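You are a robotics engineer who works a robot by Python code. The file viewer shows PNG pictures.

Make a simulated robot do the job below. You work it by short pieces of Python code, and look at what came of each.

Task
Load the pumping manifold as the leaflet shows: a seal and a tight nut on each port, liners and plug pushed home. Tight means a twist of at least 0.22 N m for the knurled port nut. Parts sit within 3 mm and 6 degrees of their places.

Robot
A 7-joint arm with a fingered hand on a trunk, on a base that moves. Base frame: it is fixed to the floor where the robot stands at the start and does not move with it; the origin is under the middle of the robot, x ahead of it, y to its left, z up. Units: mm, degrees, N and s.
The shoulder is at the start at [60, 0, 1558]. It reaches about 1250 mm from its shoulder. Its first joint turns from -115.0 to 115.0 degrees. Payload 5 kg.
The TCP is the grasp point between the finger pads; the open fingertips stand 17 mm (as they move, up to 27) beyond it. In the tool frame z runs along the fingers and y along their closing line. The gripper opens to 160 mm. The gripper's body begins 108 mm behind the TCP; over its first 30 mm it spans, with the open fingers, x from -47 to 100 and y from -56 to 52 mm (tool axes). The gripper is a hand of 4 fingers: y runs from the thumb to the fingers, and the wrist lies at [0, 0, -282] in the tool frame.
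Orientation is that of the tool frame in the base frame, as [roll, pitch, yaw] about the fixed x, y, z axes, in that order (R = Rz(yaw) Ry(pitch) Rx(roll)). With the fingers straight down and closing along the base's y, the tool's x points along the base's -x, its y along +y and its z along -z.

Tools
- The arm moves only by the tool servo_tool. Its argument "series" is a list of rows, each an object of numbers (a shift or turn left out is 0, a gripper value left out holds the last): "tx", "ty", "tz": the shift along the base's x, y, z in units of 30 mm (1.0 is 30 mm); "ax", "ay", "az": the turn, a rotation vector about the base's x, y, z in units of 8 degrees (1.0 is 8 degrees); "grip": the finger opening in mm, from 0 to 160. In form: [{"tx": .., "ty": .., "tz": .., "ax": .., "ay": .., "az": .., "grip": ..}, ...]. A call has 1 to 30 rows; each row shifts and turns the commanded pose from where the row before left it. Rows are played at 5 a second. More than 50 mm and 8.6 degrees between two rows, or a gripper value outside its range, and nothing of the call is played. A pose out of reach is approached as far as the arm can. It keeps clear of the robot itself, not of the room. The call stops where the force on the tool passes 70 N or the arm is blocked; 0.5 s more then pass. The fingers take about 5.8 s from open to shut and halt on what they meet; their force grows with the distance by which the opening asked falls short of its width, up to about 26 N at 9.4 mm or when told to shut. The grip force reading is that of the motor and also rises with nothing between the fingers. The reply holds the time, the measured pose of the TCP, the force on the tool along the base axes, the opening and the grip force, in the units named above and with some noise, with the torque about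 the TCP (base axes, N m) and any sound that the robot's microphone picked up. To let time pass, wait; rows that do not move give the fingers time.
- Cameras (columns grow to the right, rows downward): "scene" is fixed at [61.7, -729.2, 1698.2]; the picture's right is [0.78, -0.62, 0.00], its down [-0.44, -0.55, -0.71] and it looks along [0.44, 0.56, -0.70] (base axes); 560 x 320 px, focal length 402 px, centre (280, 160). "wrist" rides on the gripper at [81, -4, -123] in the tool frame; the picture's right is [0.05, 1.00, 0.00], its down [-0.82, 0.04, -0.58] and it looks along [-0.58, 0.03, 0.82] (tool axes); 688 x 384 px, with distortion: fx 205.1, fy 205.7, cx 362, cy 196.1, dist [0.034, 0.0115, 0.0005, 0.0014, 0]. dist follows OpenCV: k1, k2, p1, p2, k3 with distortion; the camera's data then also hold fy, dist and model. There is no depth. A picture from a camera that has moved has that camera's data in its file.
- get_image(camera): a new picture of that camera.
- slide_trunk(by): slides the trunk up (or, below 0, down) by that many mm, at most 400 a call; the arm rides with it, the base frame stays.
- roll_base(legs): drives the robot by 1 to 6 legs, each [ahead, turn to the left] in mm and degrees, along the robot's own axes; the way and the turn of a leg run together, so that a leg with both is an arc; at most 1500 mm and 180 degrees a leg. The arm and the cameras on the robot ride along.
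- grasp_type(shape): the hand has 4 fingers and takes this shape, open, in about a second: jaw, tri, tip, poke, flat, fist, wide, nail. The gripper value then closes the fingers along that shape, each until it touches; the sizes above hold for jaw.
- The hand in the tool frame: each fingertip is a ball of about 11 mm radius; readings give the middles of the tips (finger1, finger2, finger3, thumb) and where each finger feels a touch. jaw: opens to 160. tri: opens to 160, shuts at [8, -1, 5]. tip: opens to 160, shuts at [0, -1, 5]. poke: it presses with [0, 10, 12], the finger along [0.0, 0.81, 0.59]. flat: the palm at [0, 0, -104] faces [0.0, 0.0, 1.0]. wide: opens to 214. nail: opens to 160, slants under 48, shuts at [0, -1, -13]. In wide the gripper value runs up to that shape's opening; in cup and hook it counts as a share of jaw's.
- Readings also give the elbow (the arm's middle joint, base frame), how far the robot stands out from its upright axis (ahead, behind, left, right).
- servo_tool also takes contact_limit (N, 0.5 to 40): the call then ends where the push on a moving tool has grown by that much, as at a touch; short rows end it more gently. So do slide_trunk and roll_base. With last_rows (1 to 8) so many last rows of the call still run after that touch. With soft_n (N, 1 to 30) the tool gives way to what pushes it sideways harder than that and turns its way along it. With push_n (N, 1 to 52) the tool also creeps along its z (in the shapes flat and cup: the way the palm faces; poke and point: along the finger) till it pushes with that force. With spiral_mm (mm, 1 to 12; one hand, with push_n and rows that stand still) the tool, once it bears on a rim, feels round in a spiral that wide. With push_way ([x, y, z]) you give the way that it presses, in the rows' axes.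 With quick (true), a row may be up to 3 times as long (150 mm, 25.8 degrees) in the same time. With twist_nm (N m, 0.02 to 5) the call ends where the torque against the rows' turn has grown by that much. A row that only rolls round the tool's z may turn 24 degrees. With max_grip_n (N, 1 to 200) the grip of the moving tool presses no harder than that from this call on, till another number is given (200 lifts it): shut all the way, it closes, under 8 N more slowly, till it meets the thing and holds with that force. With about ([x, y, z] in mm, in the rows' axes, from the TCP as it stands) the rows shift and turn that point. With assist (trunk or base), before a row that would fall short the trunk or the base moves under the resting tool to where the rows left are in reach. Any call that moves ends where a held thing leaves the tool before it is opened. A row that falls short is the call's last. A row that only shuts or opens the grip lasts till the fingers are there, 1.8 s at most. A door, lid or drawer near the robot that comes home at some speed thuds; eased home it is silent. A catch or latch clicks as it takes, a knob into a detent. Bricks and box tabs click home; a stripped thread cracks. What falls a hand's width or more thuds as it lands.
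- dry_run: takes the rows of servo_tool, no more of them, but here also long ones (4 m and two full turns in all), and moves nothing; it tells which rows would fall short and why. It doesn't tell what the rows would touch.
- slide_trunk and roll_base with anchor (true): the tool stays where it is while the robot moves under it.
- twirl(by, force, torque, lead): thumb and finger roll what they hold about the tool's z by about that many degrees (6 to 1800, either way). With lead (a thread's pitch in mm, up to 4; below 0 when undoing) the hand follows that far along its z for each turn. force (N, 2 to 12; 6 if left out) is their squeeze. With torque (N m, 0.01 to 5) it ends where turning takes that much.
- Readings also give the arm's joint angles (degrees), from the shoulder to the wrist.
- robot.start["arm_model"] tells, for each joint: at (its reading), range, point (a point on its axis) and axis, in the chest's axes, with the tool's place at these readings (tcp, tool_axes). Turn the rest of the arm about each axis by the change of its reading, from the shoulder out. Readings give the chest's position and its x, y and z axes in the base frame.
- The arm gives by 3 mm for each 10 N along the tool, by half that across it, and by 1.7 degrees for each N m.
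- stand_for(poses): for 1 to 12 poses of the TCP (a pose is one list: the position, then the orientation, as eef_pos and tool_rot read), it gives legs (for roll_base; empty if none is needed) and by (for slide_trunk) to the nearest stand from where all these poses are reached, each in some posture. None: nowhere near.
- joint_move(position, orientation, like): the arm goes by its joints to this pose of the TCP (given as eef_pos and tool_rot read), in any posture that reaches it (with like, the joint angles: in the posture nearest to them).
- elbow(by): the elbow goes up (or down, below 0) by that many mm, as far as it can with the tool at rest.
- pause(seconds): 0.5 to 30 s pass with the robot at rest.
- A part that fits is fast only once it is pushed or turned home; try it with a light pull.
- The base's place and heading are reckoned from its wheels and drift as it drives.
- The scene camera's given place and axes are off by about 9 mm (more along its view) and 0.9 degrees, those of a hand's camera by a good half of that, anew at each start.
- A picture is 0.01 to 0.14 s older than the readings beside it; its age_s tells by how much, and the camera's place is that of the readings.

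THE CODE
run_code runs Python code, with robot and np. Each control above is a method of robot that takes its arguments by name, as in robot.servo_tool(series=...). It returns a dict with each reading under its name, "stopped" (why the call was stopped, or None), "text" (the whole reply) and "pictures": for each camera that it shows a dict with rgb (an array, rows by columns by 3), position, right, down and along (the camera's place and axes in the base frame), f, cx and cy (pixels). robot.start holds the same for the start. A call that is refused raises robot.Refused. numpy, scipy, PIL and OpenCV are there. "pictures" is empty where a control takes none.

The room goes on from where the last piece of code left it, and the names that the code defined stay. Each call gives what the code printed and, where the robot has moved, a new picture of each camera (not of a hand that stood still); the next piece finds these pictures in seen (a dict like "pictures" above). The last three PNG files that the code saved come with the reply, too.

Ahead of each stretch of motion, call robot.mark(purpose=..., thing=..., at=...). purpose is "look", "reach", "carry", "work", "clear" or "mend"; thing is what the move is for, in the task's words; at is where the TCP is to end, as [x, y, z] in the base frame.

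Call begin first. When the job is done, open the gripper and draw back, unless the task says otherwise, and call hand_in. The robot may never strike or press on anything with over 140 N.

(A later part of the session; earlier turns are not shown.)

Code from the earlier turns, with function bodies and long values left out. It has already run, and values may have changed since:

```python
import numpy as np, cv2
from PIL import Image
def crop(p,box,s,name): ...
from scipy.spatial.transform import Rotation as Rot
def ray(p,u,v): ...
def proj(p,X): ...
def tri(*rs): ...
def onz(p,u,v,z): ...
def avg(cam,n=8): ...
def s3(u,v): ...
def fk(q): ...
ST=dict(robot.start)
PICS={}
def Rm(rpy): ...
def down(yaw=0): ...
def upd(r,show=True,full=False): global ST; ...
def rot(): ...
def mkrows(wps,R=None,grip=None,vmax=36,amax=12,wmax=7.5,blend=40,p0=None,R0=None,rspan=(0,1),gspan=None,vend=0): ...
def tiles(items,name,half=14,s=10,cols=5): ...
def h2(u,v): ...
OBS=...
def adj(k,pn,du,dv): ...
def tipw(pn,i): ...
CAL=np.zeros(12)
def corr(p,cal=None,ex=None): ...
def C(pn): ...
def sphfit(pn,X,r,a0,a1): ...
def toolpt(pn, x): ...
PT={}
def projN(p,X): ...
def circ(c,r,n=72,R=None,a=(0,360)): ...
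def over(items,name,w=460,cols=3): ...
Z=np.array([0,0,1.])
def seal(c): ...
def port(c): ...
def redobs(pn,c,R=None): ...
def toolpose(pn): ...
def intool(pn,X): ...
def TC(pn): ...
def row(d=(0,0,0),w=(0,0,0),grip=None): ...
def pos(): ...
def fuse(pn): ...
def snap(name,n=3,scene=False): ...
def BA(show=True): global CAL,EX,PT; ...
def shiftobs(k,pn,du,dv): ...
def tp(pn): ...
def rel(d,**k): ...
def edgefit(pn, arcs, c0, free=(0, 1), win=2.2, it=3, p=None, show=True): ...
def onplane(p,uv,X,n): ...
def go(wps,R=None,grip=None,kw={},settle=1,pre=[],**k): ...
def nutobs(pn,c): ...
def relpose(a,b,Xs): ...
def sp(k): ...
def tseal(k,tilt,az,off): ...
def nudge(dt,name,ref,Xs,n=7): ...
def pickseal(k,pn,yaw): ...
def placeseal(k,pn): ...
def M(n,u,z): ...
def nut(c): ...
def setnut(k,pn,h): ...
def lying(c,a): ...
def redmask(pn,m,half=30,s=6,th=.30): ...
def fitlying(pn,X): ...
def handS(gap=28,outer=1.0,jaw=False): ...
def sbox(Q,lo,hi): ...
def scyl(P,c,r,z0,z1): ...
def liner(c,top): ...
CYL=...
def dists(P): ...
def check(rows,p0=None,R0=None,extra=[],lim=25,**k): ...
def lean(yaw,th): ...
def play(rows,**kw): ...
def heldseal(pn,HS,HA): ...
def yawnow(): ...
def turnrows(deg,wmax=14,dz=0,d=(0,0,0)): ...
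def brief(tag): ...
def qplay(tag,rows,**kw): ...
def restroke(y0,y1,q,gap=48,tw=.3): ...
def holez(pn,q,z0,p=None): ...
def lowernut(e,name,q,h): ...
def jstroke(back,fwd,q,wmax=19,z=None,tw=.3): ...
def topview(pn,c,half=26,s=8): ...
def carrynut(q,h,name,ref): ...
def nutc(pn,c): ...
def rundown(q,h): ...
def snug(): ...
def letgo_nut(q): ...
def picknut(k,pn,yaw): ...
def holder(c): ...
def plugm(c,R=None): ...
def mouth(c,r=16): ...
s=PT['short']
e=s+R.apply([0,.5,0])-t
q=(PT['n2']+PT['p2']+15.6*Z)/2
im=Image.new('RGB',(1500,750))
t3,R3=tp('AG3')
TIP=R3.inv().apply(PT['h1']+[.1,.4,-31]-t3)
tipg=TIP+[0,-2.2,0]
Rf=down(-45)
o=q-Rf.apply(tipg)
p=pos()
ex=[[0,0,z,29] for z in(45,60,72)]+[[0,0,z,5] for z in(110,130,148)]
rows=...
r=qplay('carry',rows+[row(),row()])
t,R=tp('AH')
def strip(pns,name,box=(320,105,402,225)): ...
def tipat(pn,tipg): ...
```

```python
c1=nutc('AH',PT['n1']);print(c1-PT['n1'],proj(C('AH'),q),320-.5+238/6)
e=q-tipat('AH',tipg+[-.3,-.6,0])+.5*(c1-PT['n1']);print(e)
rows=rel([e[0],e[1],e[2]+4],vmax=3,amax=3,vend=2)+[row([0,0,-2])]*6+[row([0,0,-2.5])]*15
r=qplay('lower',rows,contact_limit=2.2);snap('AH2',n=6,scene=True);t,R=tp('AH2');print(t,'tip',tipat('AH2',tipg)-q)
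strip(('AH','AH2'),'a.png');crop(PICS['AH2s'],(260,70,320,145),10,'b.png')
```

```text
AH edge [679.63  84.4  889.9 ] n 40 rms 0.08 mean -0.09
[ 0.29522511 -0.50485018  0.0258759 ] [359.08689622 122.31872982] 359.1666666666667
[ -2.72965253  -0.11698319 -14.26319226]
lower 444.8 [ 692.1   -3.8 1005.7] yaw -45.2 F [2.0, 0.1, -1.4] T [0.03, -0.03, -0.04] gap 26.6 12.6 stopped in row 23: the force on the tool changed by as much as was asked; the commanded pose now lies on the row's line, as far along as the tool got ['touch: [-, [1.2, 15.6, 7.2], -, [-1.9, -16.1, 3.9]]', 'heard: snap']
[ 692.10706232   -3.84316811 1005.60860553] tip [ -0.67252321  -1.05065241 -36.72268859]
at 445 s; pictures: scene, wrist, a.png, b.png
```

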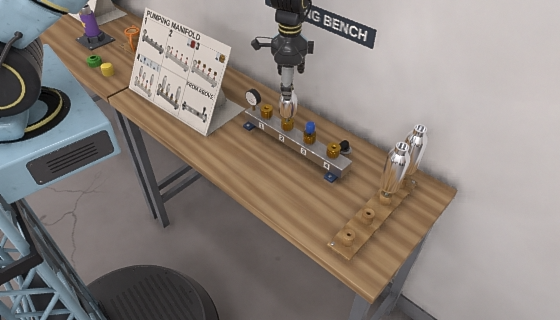

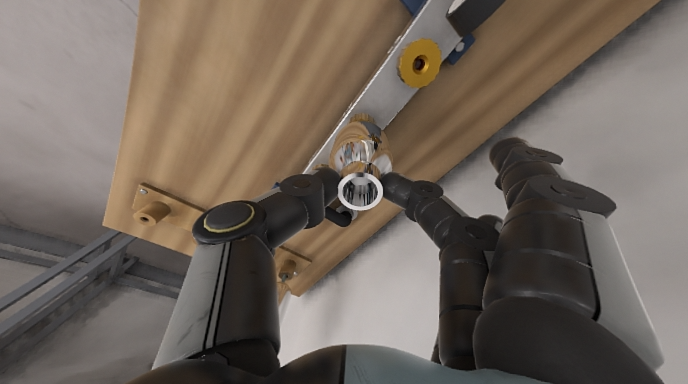

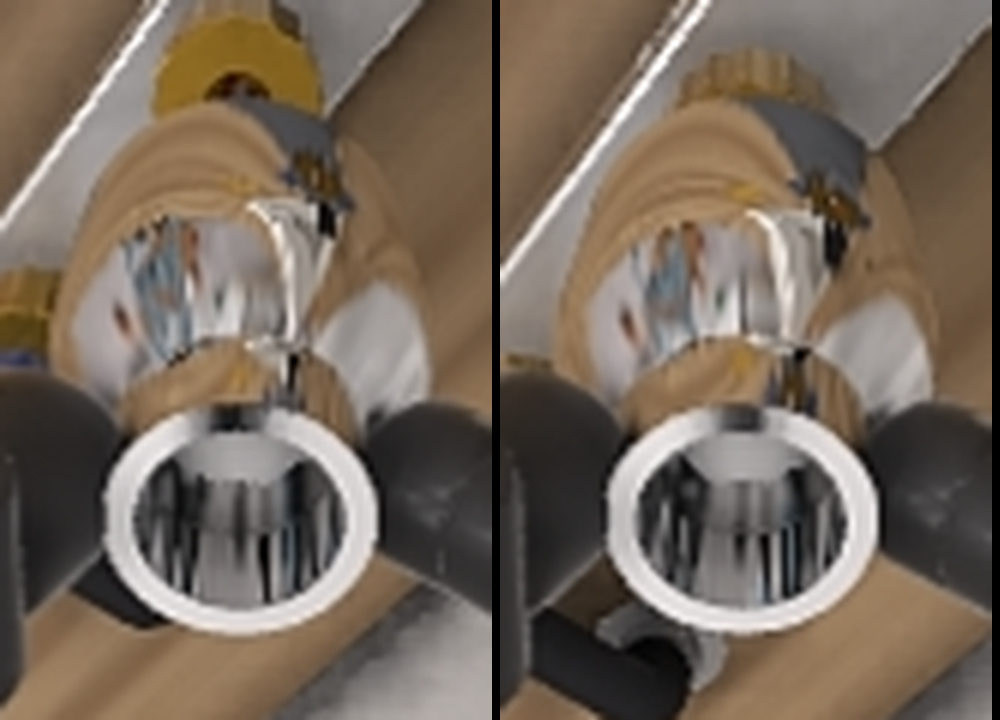

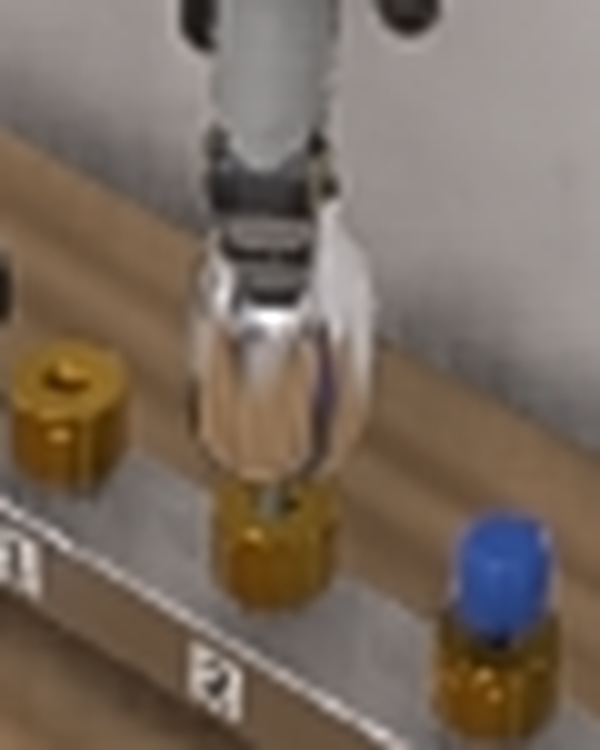

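```python
def presspull(q,name):
    p=pos();robot.mark(purpose='work',thing='liner',at=[q[0],q[1],p[2]])
    F=np.array(ST['force']);d=np.clip(F[:2]*.25,-.6,.6)
    r=qplay('press',[row([d[0]/2,d[1]/2,-1.2])]*2+[row([0,0,-1.2])]*6,contact_limit=8)
    up=(max(r['force'][2],0)+4)*.5
    r=qplay('pull',[row([0,0,up/3])]*3+[row(),row()]);print(r.get('mean force'));snap(name,scene=True)
presspull(q,'AH3');relpose('AH2','AH3',[PT['n1'],PT['h0'],PT['h3'],PT['screw']]);strip(('AH2','AH3'),'a.png')
```

```text
press 446.2 [ 692.4   -3.3 1005.2] yaw -45.2 F [1.1, -1.2, 2.6] T [-0.02, 0.0, -0.04] gap 26.7 11.8 stopped in row 5: the force on the tool changed by as much as was asked; the commanded pose now lies on the row's line, as far along as the tool got ['touch: [-, [2.0, 15.7, 6.2], -, [-2.1, -15.8, 5.2]]']
pull 447.3 [ 692.4   -2.6 1006.1] yaw -45.2 F [0.5, -1.0, -5.4] T [-0.01, -0.01, -0.03] gap 26.5 11.9 None ['touch: [-, [1.0, 15.7, 7.3], -, [-1.1, -15.9, 5.3]]']
[-0.07, -0.09, -4.55]
AH2 AH3 [-0.01  0.13  1.02] tool [ 0.11  0.08 -1.02] 0.12
at 447 s; pictures: scene, wrist, a.png
```

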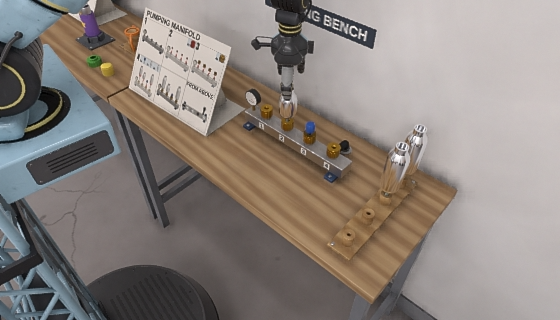

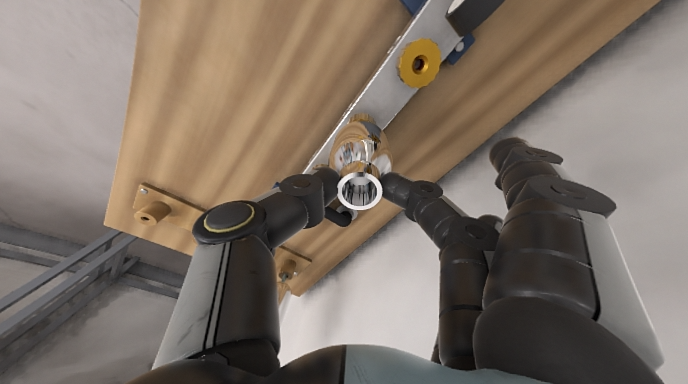

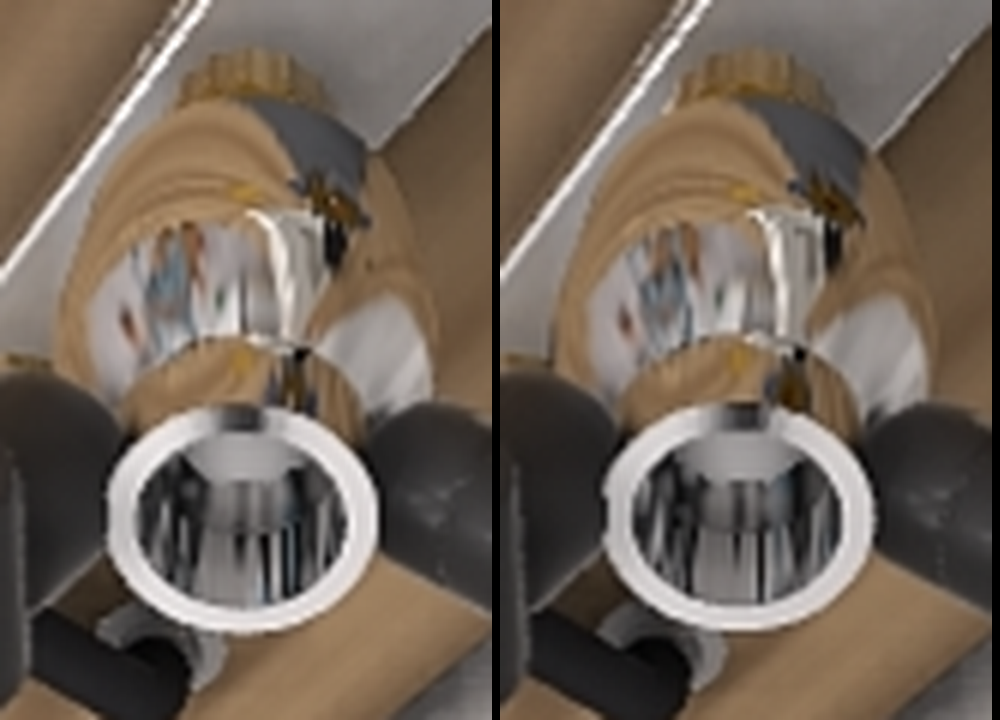

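```python
CYL['p2']+=[(PT['p2'],29,905,980),(PT['p2'],17,980,1009)]
p=pos();robot.mark(purpose='clear',thing='liner',at=[p[0],p[1],1040])
r=qplay('open',[row([0,0,-1.2]),row(grip=46)])
s=PT['tall1'];p=pos();robot.mark(purpose='reach',thing='liner',at=[s[0],s[1],1025])
rows=mkrows([[p[0],p[1],1065],[s[0],s[1],1082],[s[0],s[1],1056]],down(15),vmax=36,amax=8,blend=[25,22],rspan=(.15,.8));X,R=check(rows,gap=46,lim=50)
r=qplay('to tall',rows+[row(),row()]);snap('AI',n=6,scene=True);print(tp('AI')[0])
def mouthc(pn,c): return edgefit(pn,[(0,16,(0,360),-1),(0,12.3,(0,360),1)],c,win=2.6)
c=mouthc('AI',s);print(s)
over([('AI',mouth(c)+[(c-55*Z,30),(c-135*Z,30)]),('AI',mouth(PT['tall2']))],'a.png',w=600)
crop(PICS['AIs'],(240,55,360,175),7,'b.png')
```

```text
open 449.2 [ 693.3   -3.5 1007.4] yaw -45.2 F [-0.3, -1.1, -0.5] T [0.02, -0.01, -0.01] gap 44.5 0.0 None []
17 {'p2': (4.2, 'thumb', 0), 'tall1': (15.3, 'mid', 16)}
to tall 453.1 [ 738.  -379.4 1056.3] yaw 15.0 F [-0.3, 0.0, 0.4] T [-0.04, 0.02, -0.01] gap 44.5 0.0 None []
[ 737.88139391 -379.65191339 1056.20260462]
AI edge [ 737.46 -380.87 1029.46] n 93 rms 0.52 mean -0.05
[ 737.93941917 -381.38667328 1029.46306948]
at 453 s; pictures: scene, wrist, a.png, b.png
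```

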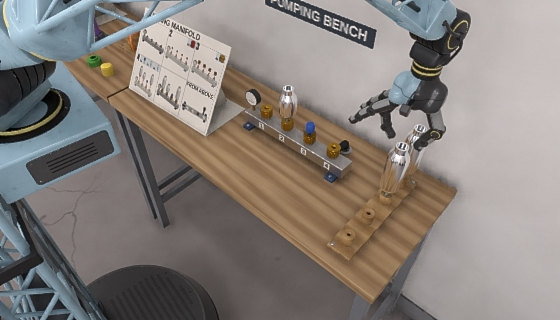

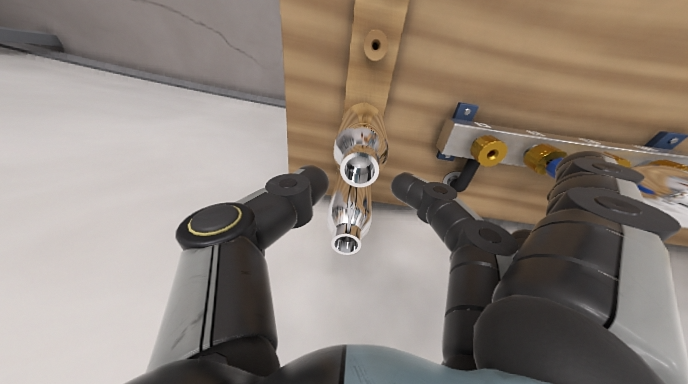

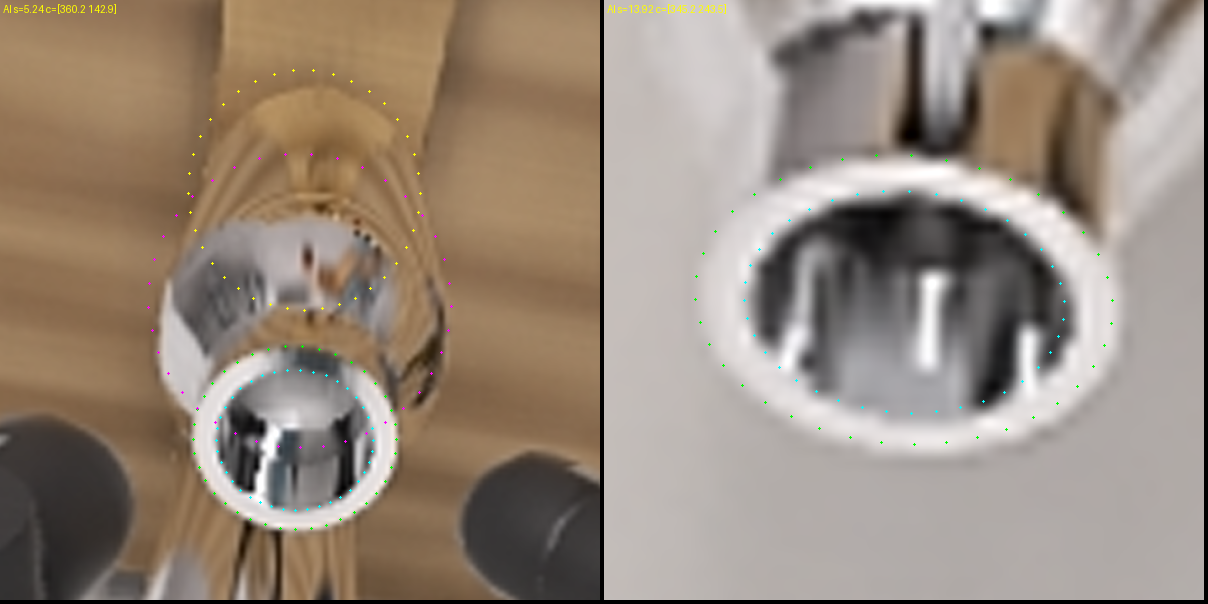

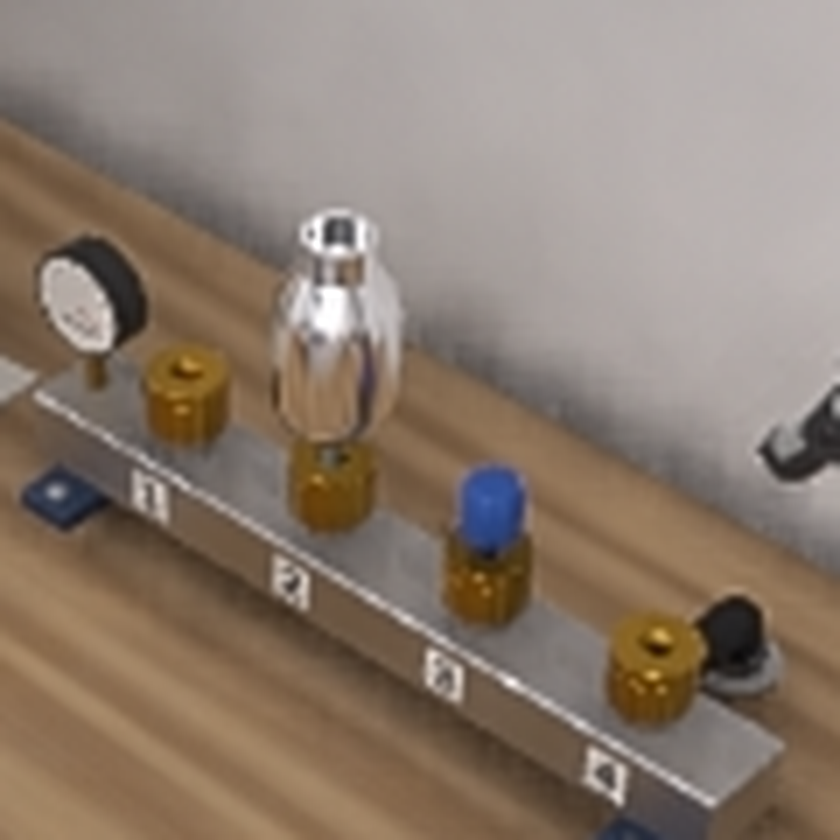

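```python
def pickliner(k,pn,hk,q):
    t,R=tp(pn);s=mouthc(pn,PT[k]);e=s+R.apply([0,.3,0])-t;e[2]=s[2]-3.8-t[2]
    r=qplay('lower',rel(e,vmax=11,amax=6)+[row(),row()]);snap(pn+'2');t,R=tp(pn+'2');s=mouthc(pn+'2',s);h=R.inv().apply(s-t);print(t,h)
    assert np.abs(h[:2]).max()<3.5
    r=qplay('grip',[row(R.apply([.55*h[0],.5*(h[1]+.7),0]),grip=0),row(grip=0),row(grip=0)],max_grip_n=7)
    snap(pn+'3',scene=True)
    assert 24<r['finger_gap']<36 and r['grasp_force']>4 and np.linalg.norm(r['force'])<4
    t3,R3=tp(pn+'3');TIP=R3.inv().apply(PT[hk]+[.3,.5,-31]-t3);print('tip',TIP)
    CYL.pop(k);robot.mark(purpose='carry',thing='liner',at=[q[0],q[1],1065])
    r=qplay('lift',rel([0,0,60],vmax=14,amax=4),max_grip_n=12)
    snap(pn+'4',n=8,scene=True);strip((pn+'2',pn+'3',pn+'4'),'a.png',box=(320,90,402,220));return TIP
q=(PT['n1']+PT['p1']+15.6*Z)/2
TIP=pickliner('tall1','AI','h2',q);tipg=TIP+[0,-3,0]
over([('AI4s',[(tipat('AI4',tipg),4),(tipat('AI4',tipg)+30*Z,4),(PT['h2'],5.5),(PT['h2'],15)])],'b.png',w=700)
```

```text
AI edge [ 737.46 -380.87 1029.46] n 93 rms 0.52 mean -0.05
lower 454.6 [ 737.9 -381.9 1026.5] yaw 15.0 F [-0.1, 0.4, 0.7] T [0.01, 0.01, -0.01] gap 44.5 0.0 None []
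AI2 edge [ 738.3  -381.11 1029.46] n 94 rms 0.41 mean -0.25
[ 738.01366137 -381.90371082 1026.17928677] [-0.47551345  0.69242578 -3.28563147]
grip 456.5 [ 736.3 -380.9 1024.5] yaw 15.0 F [-0.2, 0.0, 0.4] T [0.03, -0.01, 0.01] gap 26.6 6.9 None ['touch: [-, [-0.4, 15.8, 8.2], -, [-0.7, -13.7, 6.0]]']
tip [ -5.62174864   3.5003494  211.46385287]
lift 458.7 [ 736.5 -380.7 1084.9] yaw 15.0 F [-0.2, 0.2, -1.5] T [0.03, -0.01, -0.01] gap 26.0 11.4 None ['touch: [-, [1.2, 15.3, 7.3], -, [-0.7, -14.7, 5.0]]']
at 459 s; pictures: scene, wrist, a.png, b.png
```

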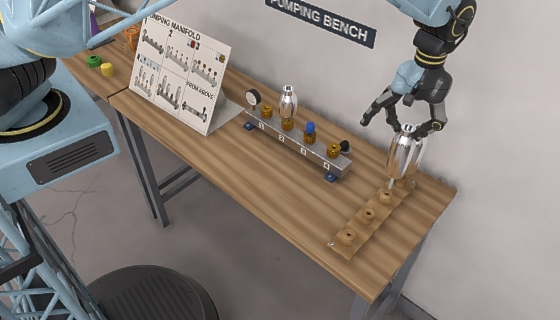

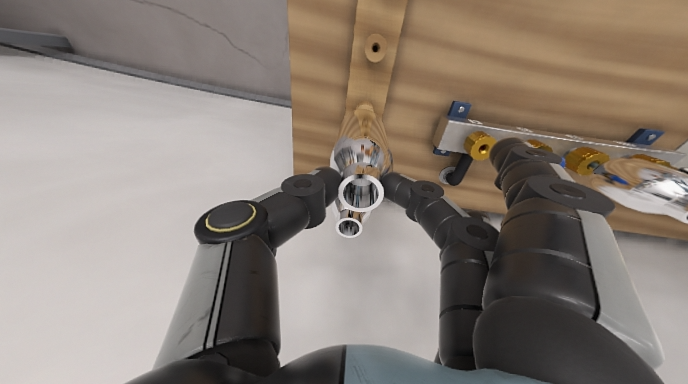

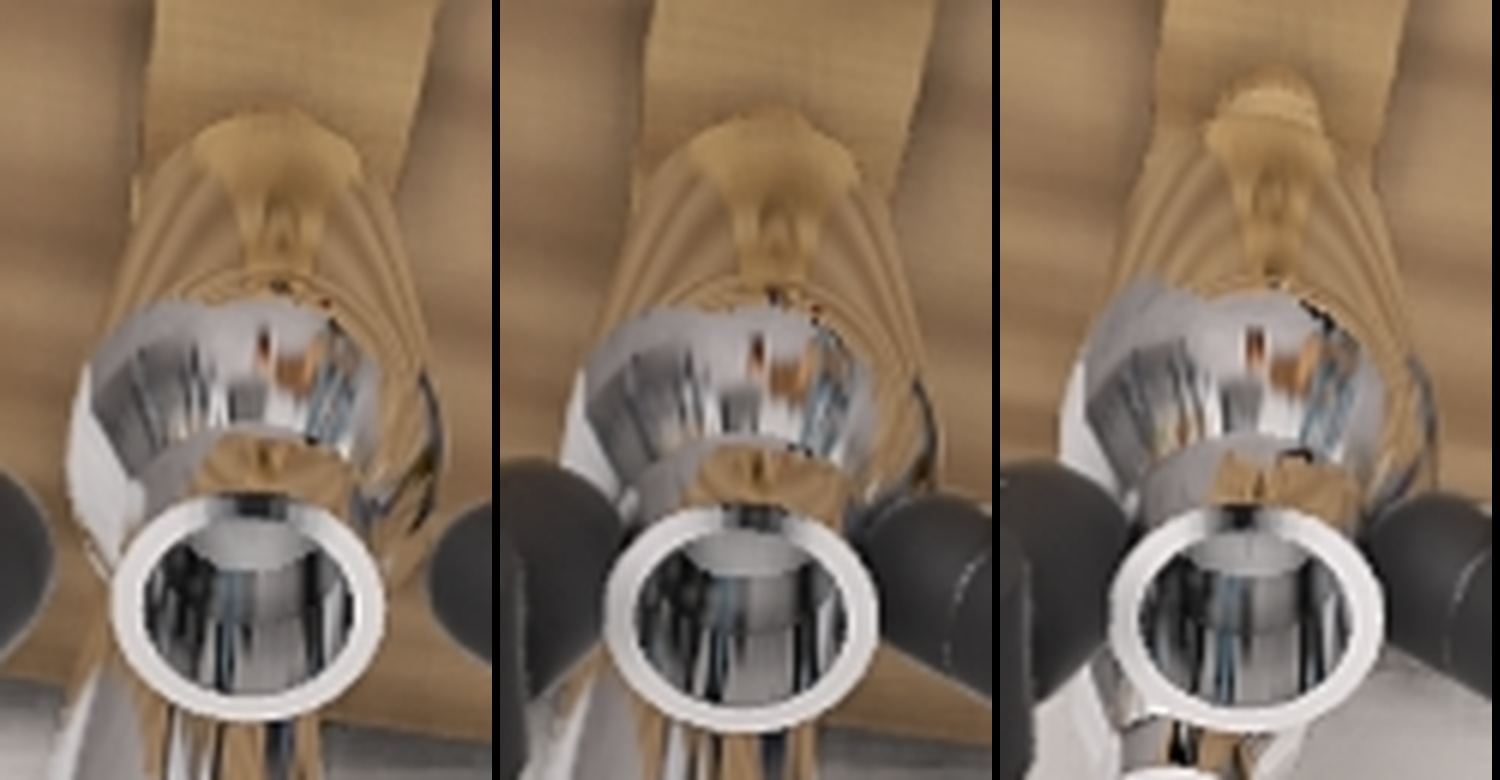

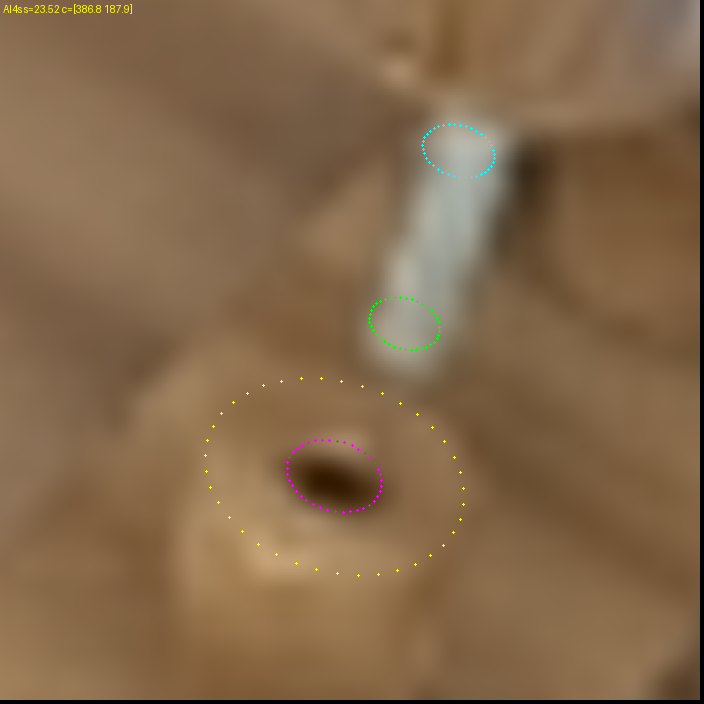

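```python
tipg=np.array([-4.6,1.0,212.7]);t,R=tp('AI4');top=R.inv().apply(mouthc('AI4',t+R.apply([-1,.5,-4.3]))-t);print(top)
def level(yaw,top,tip):
    R=down(yaw);a=R.apply(tip-top);a/=np.linalg.norm(a);return Rot.from_rotvec(np.cross(a,-Z))*R
Rf=level(-45,top,tipg);o=q-Rf.apply(tipg);p=pos()
ex=[[-2,0,z,30] for z in(50,70,90,110,132)]+[[-4,0,z,5] for z in(170,190,208)]
rows=mkrows([[p[0]-25,p[1]+40,1130],M(-100,-170,1140),M(-95,-10,1140),o+30*Z,o+14*Z],Rf,vmax=30,amax=5,wmax=6,blend=[30,60,60,15],rspan=(.2,.85));X,R=check(rows,gap=32,outer=0,extra=ex,lim=60)
print(robot.dry_run(series=rows[:30])['text'].split('\n')[0]);check(rel([0,0,-52]),X,R,gap=46,outer=.5,extra=ex[:5],lim=60)
```

```text
AI4 edge [ 737.51 -380.43 1088.82] n 97 rms 0.43 mean -0.36
[-1.51155719  0.43886684 -4.30092225]
26 {'tall2': (29.7, 'held', 0), 'p4': (56.6, 'held', 9), 'p2': (32.3, 'held', 25), 'p1': (14.0, 'held', 25), 'gauge': (32.6, 'held', 25), 'manifold': (55.0, 'held', 25)}
every row is in reach
4 {'gauge': (14.7, 'held', 3), 'p2': (31.7, 'held', 2), 'p1': (13.0, 'held', 3), 'manifold': (54.0, 'held', 3)}
at 459 s; pictures: scene, wrist
```

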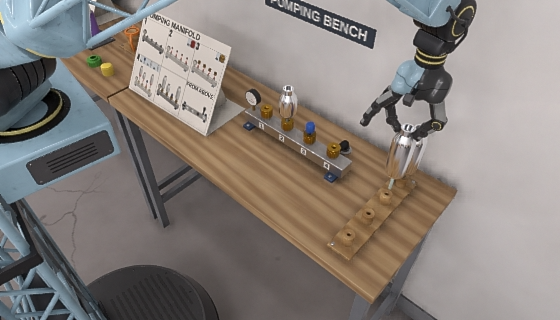

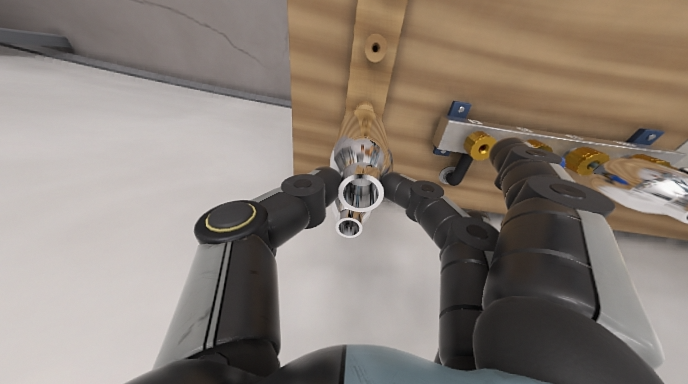

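```python
r=qplay('carry',rows+[row(),row()]);snap('AJ',n=8,scene=True);t,R=tp('AJ');print(t,t+R.apply(tipg)-q,proj(C('AJ'),q),(proj(C('AJ'),q)-[319.5,89.5])*6)
strip(('AI3','AI4','AJ'),'a.png',box=(320,90,402,220))
over([('AJs',[(tipat('AJ',tipg),4),(tipat('AJ',tipg)+30*Z,4)]+nut(q)[:2]),('AJ',nut(q)+[(tipat('AJ',top+(tipg-top)*.58),28)]),('AJ',mouth(PT['n2']+119.5*Z))],'b.png',w=520)
```

```text
carry 464.3 [ 677.1   85.  1117.1] yaw -44.9 F [-0.2, -0.3, -0.5] T [0.03, 0.0, 0.02] gap 26.0 11.9 None ['touch: [-, [0.4, 16.0, 7.0], -, [-0.9, -14.6, 4.8]]']
[ 677.06524767   84.69296631 1116.97598575] [ 0.12832402 -0.07955528 14.41867989] [362.16751821 115.12212835] [256.00510929 153.73277012]
at 464 s; pictures: scene, wrist, a.png, b.png
```

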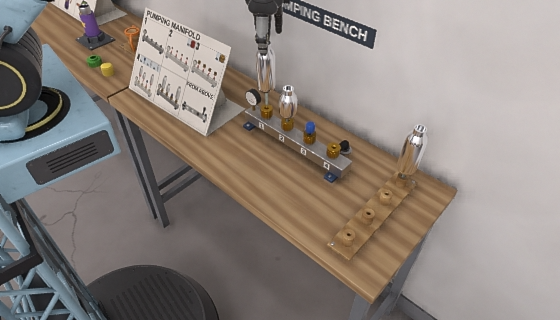

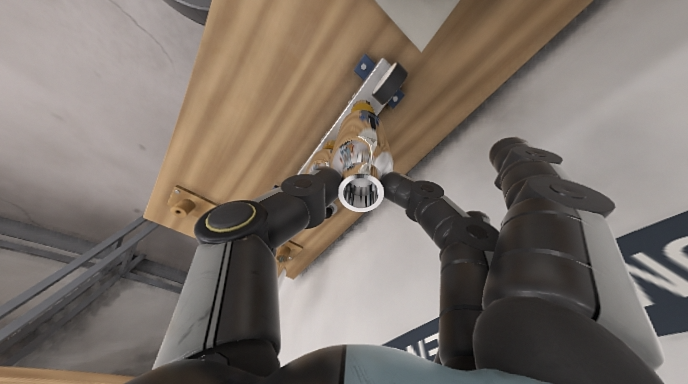

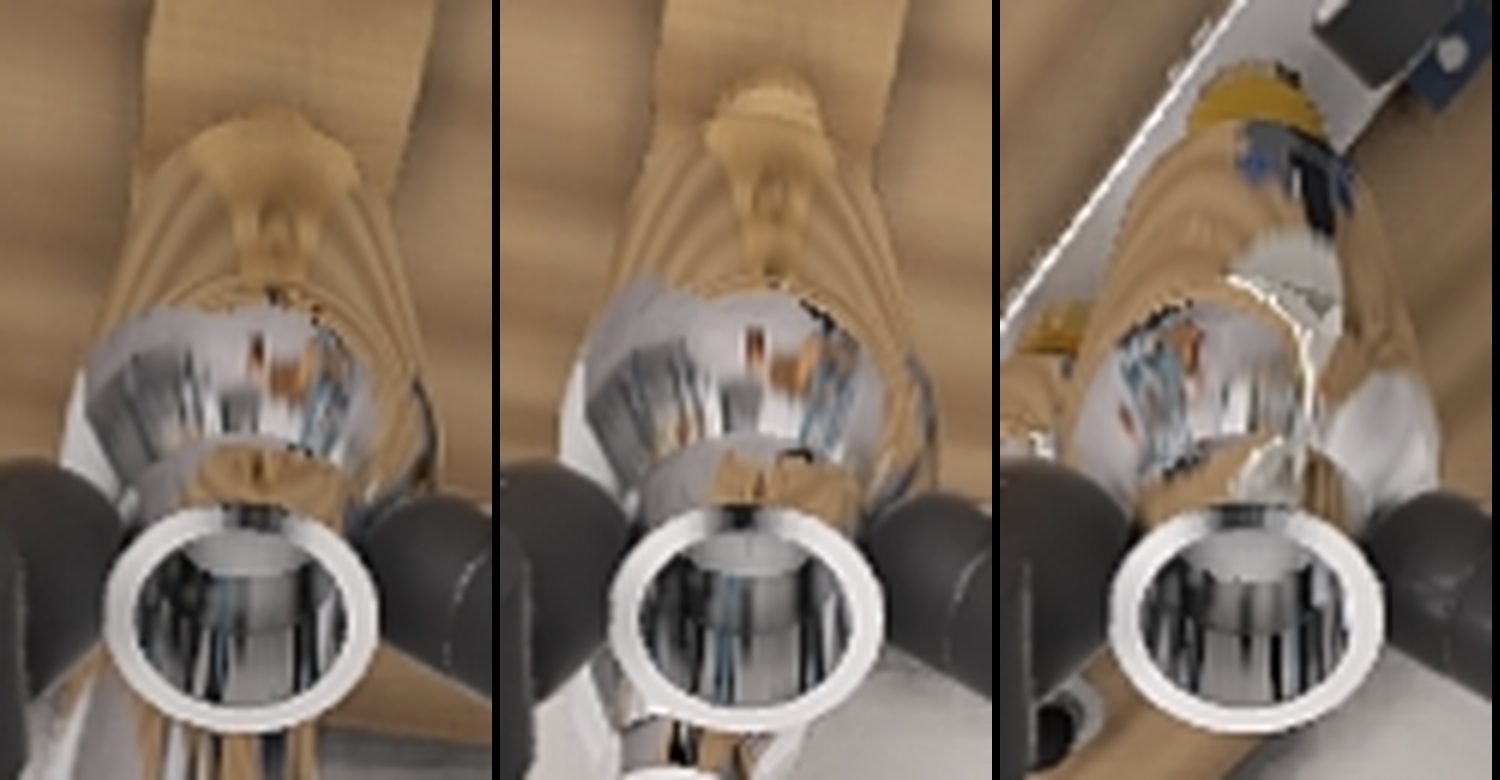

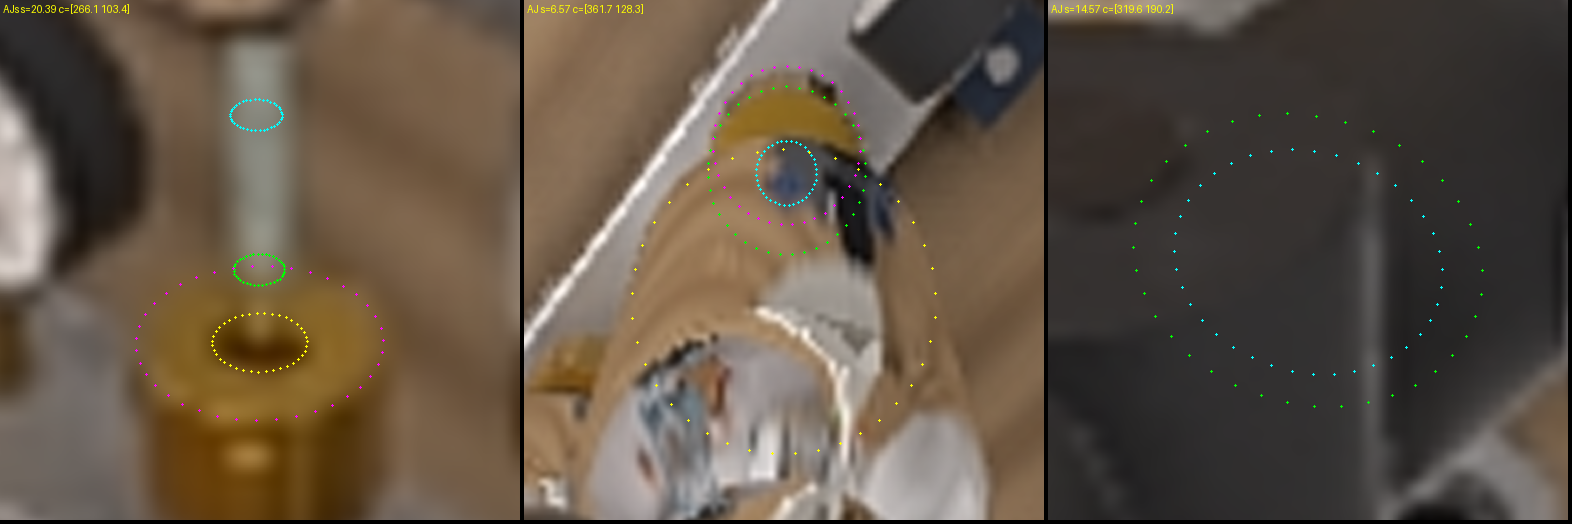

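```python
e=q-tipat('AJ',tipg+[0,.5,0]);print(e)
rows=rel([e[0],e[1],e[2]+4],vmax=3,amax=3,vend=2)+[row([0,0,-2])]*6+[row([0,0,-2.5])]*15
r=qplay('lower',rows,contact_limit=2.2);snap('AJ2',n=6,scene=True);t,R=tp('AJ2');print(t,'tip',tipat('AJ2',tipg)-q)
strip(('AJ','AJ2'),'a.png',box=(320,90,402,220));crop(PICS['AJ2s'],(235,40,305,135),8,'b.png')
```

```text
[ -0.48128577  -0.27458757 -14.4195982 ]
lower 469.5 [ 677.4   85.  1064.6] yaw -44.9 F [-0.2, 0.4, -4.2] T [-0.02, -0.01, -0.01] gap 26.2 12.2 stopped in row 24: the force on the tool changed by as much as was asked; the commanded pose now lies on the row's line, as far along as the tool got ['touch: [-, [0.8, 16.2, 6.9], -, [-1.1, -15.3, 5.0]]', 'heard: snap']
[ 677.26434156   84.75754066 1064.5390973 ] tip [  0.46713021   0.08810133 -38.01679779]
at 470 s; pictures: scene, wrist, a.png, b.png
```

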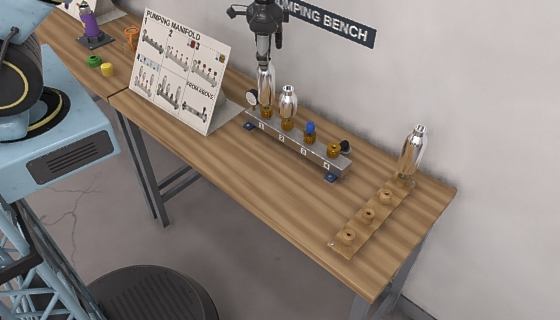

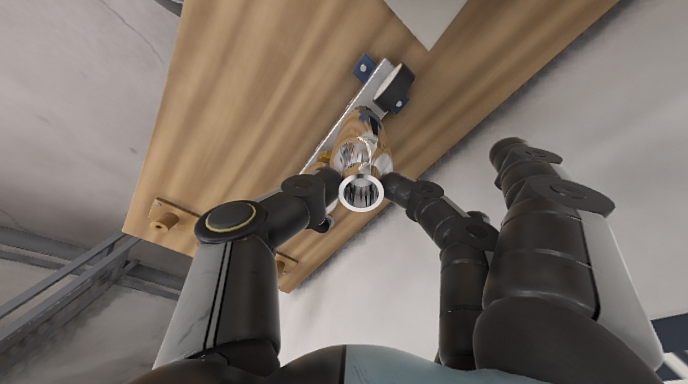

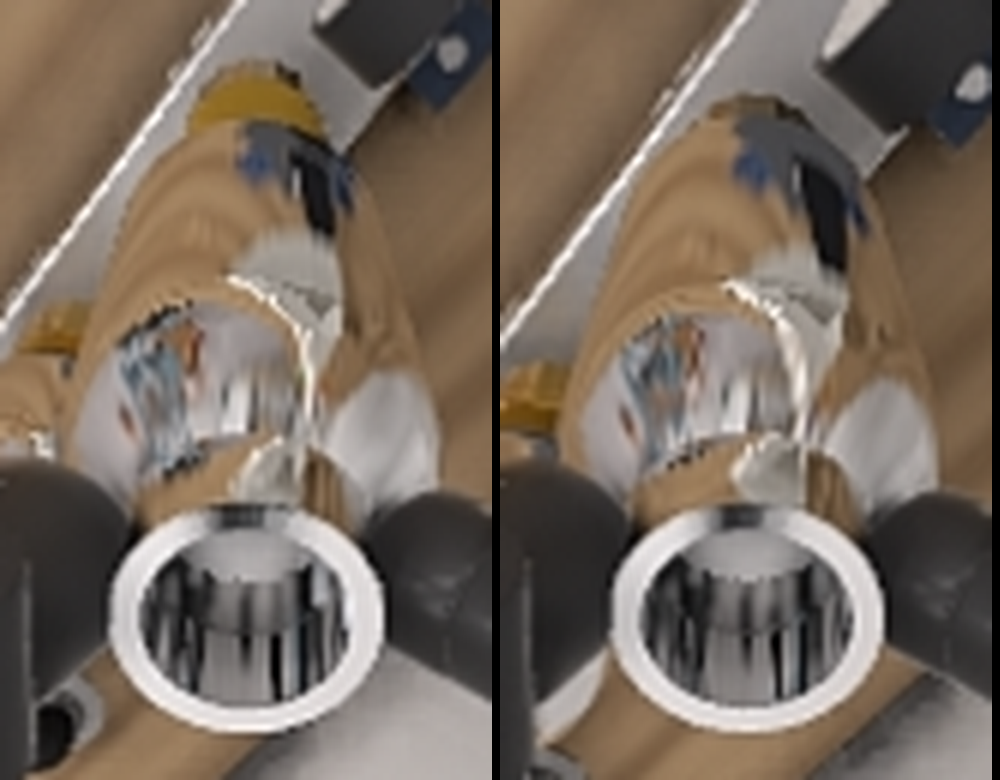

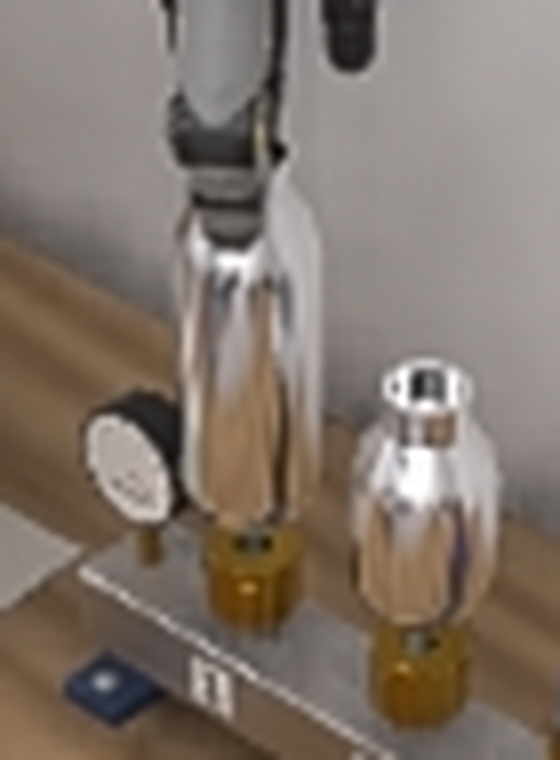

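```python
p=pos();robot.mark(purpose='work',thing='liner',at=[q[0],q[1],p[2]])
r=qplay('press',[row([0,0,-1.2])]*9,contact_limit=10.5);snap('AJ3');relpose('AJ2','AJ3',[PT['foot1'],PT['h0'],PT['h3'],PT['screw']])
CYL['p1']+=[(PT['p1'],30,905,1040),(PT['p1'],17,1040,1069)]
p=pos();robot.mark(purpose='clear',thing='liner',at=[p[0],p[1],1100])
r=qplay('open',[row([0,0,1.0]),row(grip=46)])
s=PT['tall2'];p=pos();robot.mark(purpose='reach',thing='liner',at=[s[0],s[1],1025])
rows=mkrows([[p[0],p[1],1118],[s[0],s[1],1090],[s[0],s[1],1056]],down(10),vmax=36,amax=8,blend=[22,25],rspan=(.12,.7));X,R=check(rows,gap=46,lim=50)
d=robot.dry_run(series=rows+[row([0,0,-31])])['text'].split('\n')[0];print(d);assert d.startswith('every')
r=qplay('to tall',rows+[row(),row()]);snap('AK',n=6,scene=True);print(tp('AK')[0],r['joint angles'])
c=mouthc('AK',s);print(s)
over([('AK',mouth(c)+[(c-55*Z,28),(c-125*Z,28)])],'a.png',w=600)
crop(PICS['AKs'],(235,35,360,175),6,'b.png')
```

```text
press 471.5 [ 677.4   86.  1063.8] yaw -44.9 F [-0.4, 1.5, 2.1] T [0.01, -0.01, -0.03] gap 26.7 11.8 stopped in row 7: the force on the tool changed by as much as was asked; the commanded pose now lies on the row's line, as far along as the tool got ['touch: [-, [-0.3, 16.3, 7.2], -, [-1.1, -15.0, 4.5]]']
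AJ2 AJ3 [ 0.25  0.07 -0.31] tool [-0.13  0.23  0.31] 0.16
open 473.3 [ 677.    84.8 1064. ] yaw -44.9 F [-0.2, -0.3, 0.0] T [-0.02, 0.0, -0.01] gap 46.1 0.0 None []
20 {'p1': (4.6, 'mid', 0), 'wall': (31.3, 'wrist', 17), 'tall2': (15.3, 'mid', 19)}
every row is in reach
to tall 477.9 [ 827.2 -368.4 1057.2] yaw 9.9 F [0.6, 0.0, 0.0] T [0.01, 0.05, 0.02] gap 46.1 0.1 None []
[ 827.38133072 -368.61780141 1057.40702579] [45.5, 64.6, 40.1, 66.3, -41.0, 62.7, -103.7]
AK edge [ 826.79 -367.42 1029.38] n 89 rms 0.49 mean -0.06
[ 826.22832392 -367.95144407 1029.37582285]
at 478 s; pictures: scene, wrist, a.png, b.png
```

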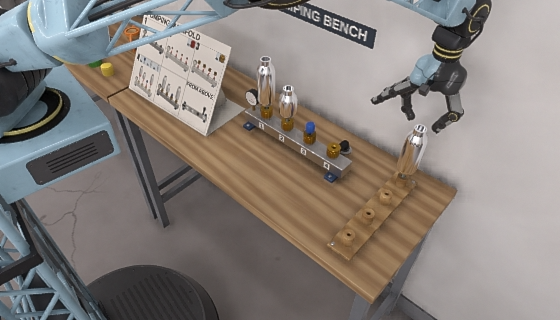

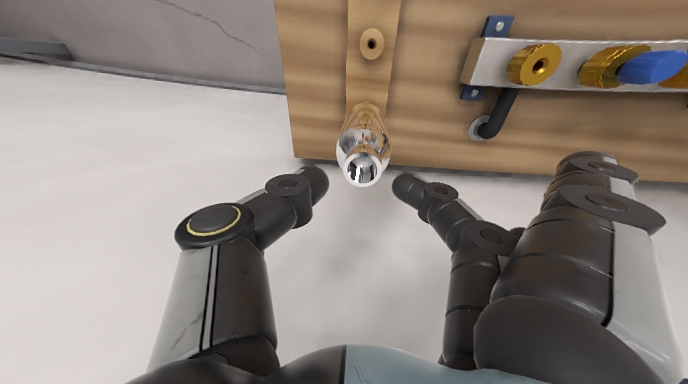

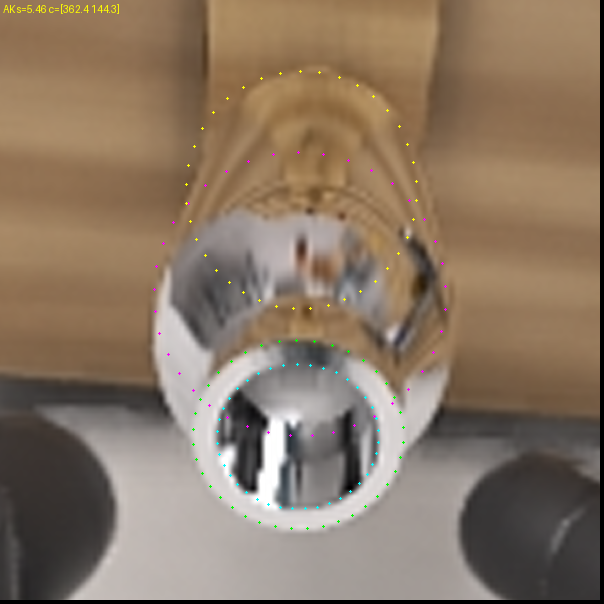

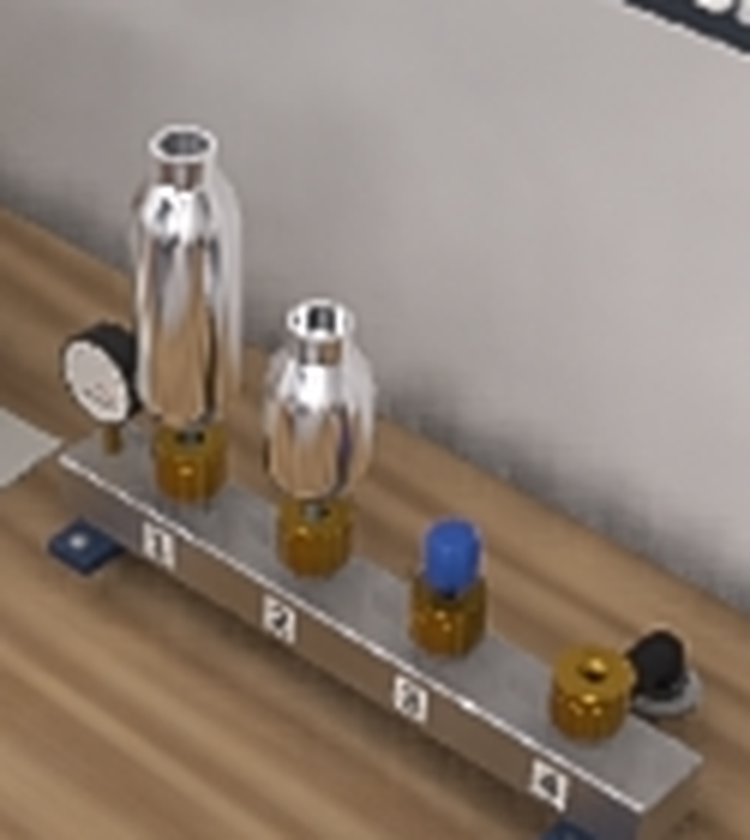

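```python
print(pos(), rot().as_euler('xyz',degrees=True) if hasattr(rot(),'as_euler') else rot())
print({k:np.round(v,1) for k,v in PT.items()})
print(ex)
print(CYL)
```

```text
[ 827.22172424 -368.41460588 1057.17251675] [-1.79900000e+02  1.27222187e-14 -1.70100000e+02]
{'sealN': array([ 525.2, -333.6,  815.8]), 'sealM': array([ 628.7, -253.6,  815.8]), 'sealR': array([ 646.6, -295.9,  815.8]), 'nutC': array([ 505.2, -190.4,  829.4]), 'nutB': array([512.5, -45.5, 829.3]), 'nutA': array([551.7, 108.8, 829.3]), 'screw': array([ 529. , -385.4,  811.3]), 'foot4': array([ 685.5, -213.4,  814.4]), 'foot1': array([632.9, 128.4, 814.4]), 'p4': array([ 720.3, -182.9,  874.1]), 'p2': array([692.8,  -4.9, 874.2]), 'p1': array([679. ,  84.1, 874.2]), 'corner': array([ 505.2, -550.1,  794.9]), 'plug': array([ 561.5, -404.8,  885.8]), 'tall1': array([ 737.9, -381.4, 1029.5]), 'tall2': array([ 826.2, -368. , 1029.4]), 'mfc': array([ 703.9, -239.3,  849.7]), 'p3': array([706.5, -93.9, 874.1]), 'sealL': array([602. ,  40.8, 815.8]), 'nutD': array([734.3, 263.6, 829.3]), 'lie': array([786.1, -56.9, 809.3]), 'n1': array([679.3,  84.9, 889.9]), 'n2': array([692.9,  -4. , 889.9]), 'n3': array([706.8, -92.9, 889.9]), 'n4': array([ 720.3, -181.8,  889.9]), 'h0': array([ 561.7, -404. ,  844.1]), 'h1': array([ 650.5, -390.8,  844.1]), 'h2': array([ 740.1, -377.3,  844.2]), 'h3': array([ 828.9, -363.8,  844.2]), 'short': array([ 649.7, -393.7,  969.4])}
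[[-2, 0, 50, 30], [-2, 0, 70, 30], [-2, 0, 90, 30], [-2, 0, 110, 30], [-2, 0, 132, 30], [-4, 0, 170, 5], [-4, 0, 190, 5], [-4, 0, 208, 5]]
{'p1': [(array([679.36529991,  84.01920897, 874.00323323]), 20, 848, 889.5), (array([679.00804011,  84.11135663, 874.16013305]), 30, 905, 1040), (array([679.00804011,  84.11135663, 874.16013305]), 17, 1040, 1069)], 'p2': [(array([693.18319583,  -4.97807368, 873.99238733]), 20, 848, 889.5), (array([692.79508691,  -4.89637116, 874.15557933]), 29, 905, 980), (array([692.79508691,  -4.89637116, 874.15557933]), 17, 980, 1009)], 'p3': [(array([706.96503927, -94.00195043, 873.96088328]), 20, 848, 889.5), (array([706.62776418, -93.96933367, 874.104562  ]), 14, 889, 926)], 'p4': [(array([ 720.39250697, -183.01939671,  874.08296931]), 20, 848, 889.5)], 'tall2': [(array([ 826.82725979, -368.16962757, 1029.60600729]), 30, 865, 1000), (array([ 826.82725979, -368.16962757, 1029.60600729]), 17, 1000, 1030)]}
at 478 s; pictures: none, as the robot has not moved
```

```python
q=(PT['n4']+PT['p4']+15.6*Z)/2
print(q)
TIP=pickliner('tall2','AK','h3',q)
```

```text
[ 720.33498721 -182.35017552  889.80226904]
AK edge [ 826.79 -367.42 1029.38] n 89 rms 0.49 mean -0.06
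lower 479.3 [ 825.6 -366.9 1024.1] yaw 9.9 F [0.1, -0.3, -0.2] T [0.01, 0.03, -0.01] gap 46.1 0.1 None []
AK2 edge [ 826.64 -367.8  1029.38] n 98 rms 0.49 mean -0.33
[ 825.44348278 -366.8972456  1024.19115459] [-1.01857932 -1.10566691 -5.18326424]
grip 481.4 [ 827.5 -366.8 1025.2] yaw 9.9 F [0.5, 0.1, -0.5] T [0.02, 0.0, 0.0] gap 27.1 6.5 None ['touch: [-, [0.2, 17.1, 8.6], -, [-0.3, -15.1, 5.5]]']
tip [ -3.42149534   3.5489622  212.00980868]
lift 483.5 [ 827.  -365.4 1084.3] yaw 9.8 F [0.4, -0.7, -1.3] T [-0.01, 0.0, 0.03] gap 27.0 12.2 None ['touch: [-, [-0.2, 17.4, 8.3], -, [-0.6, -13.4, 4.8]]']
at 484 s; pictures: scene, wrist, a.png
```

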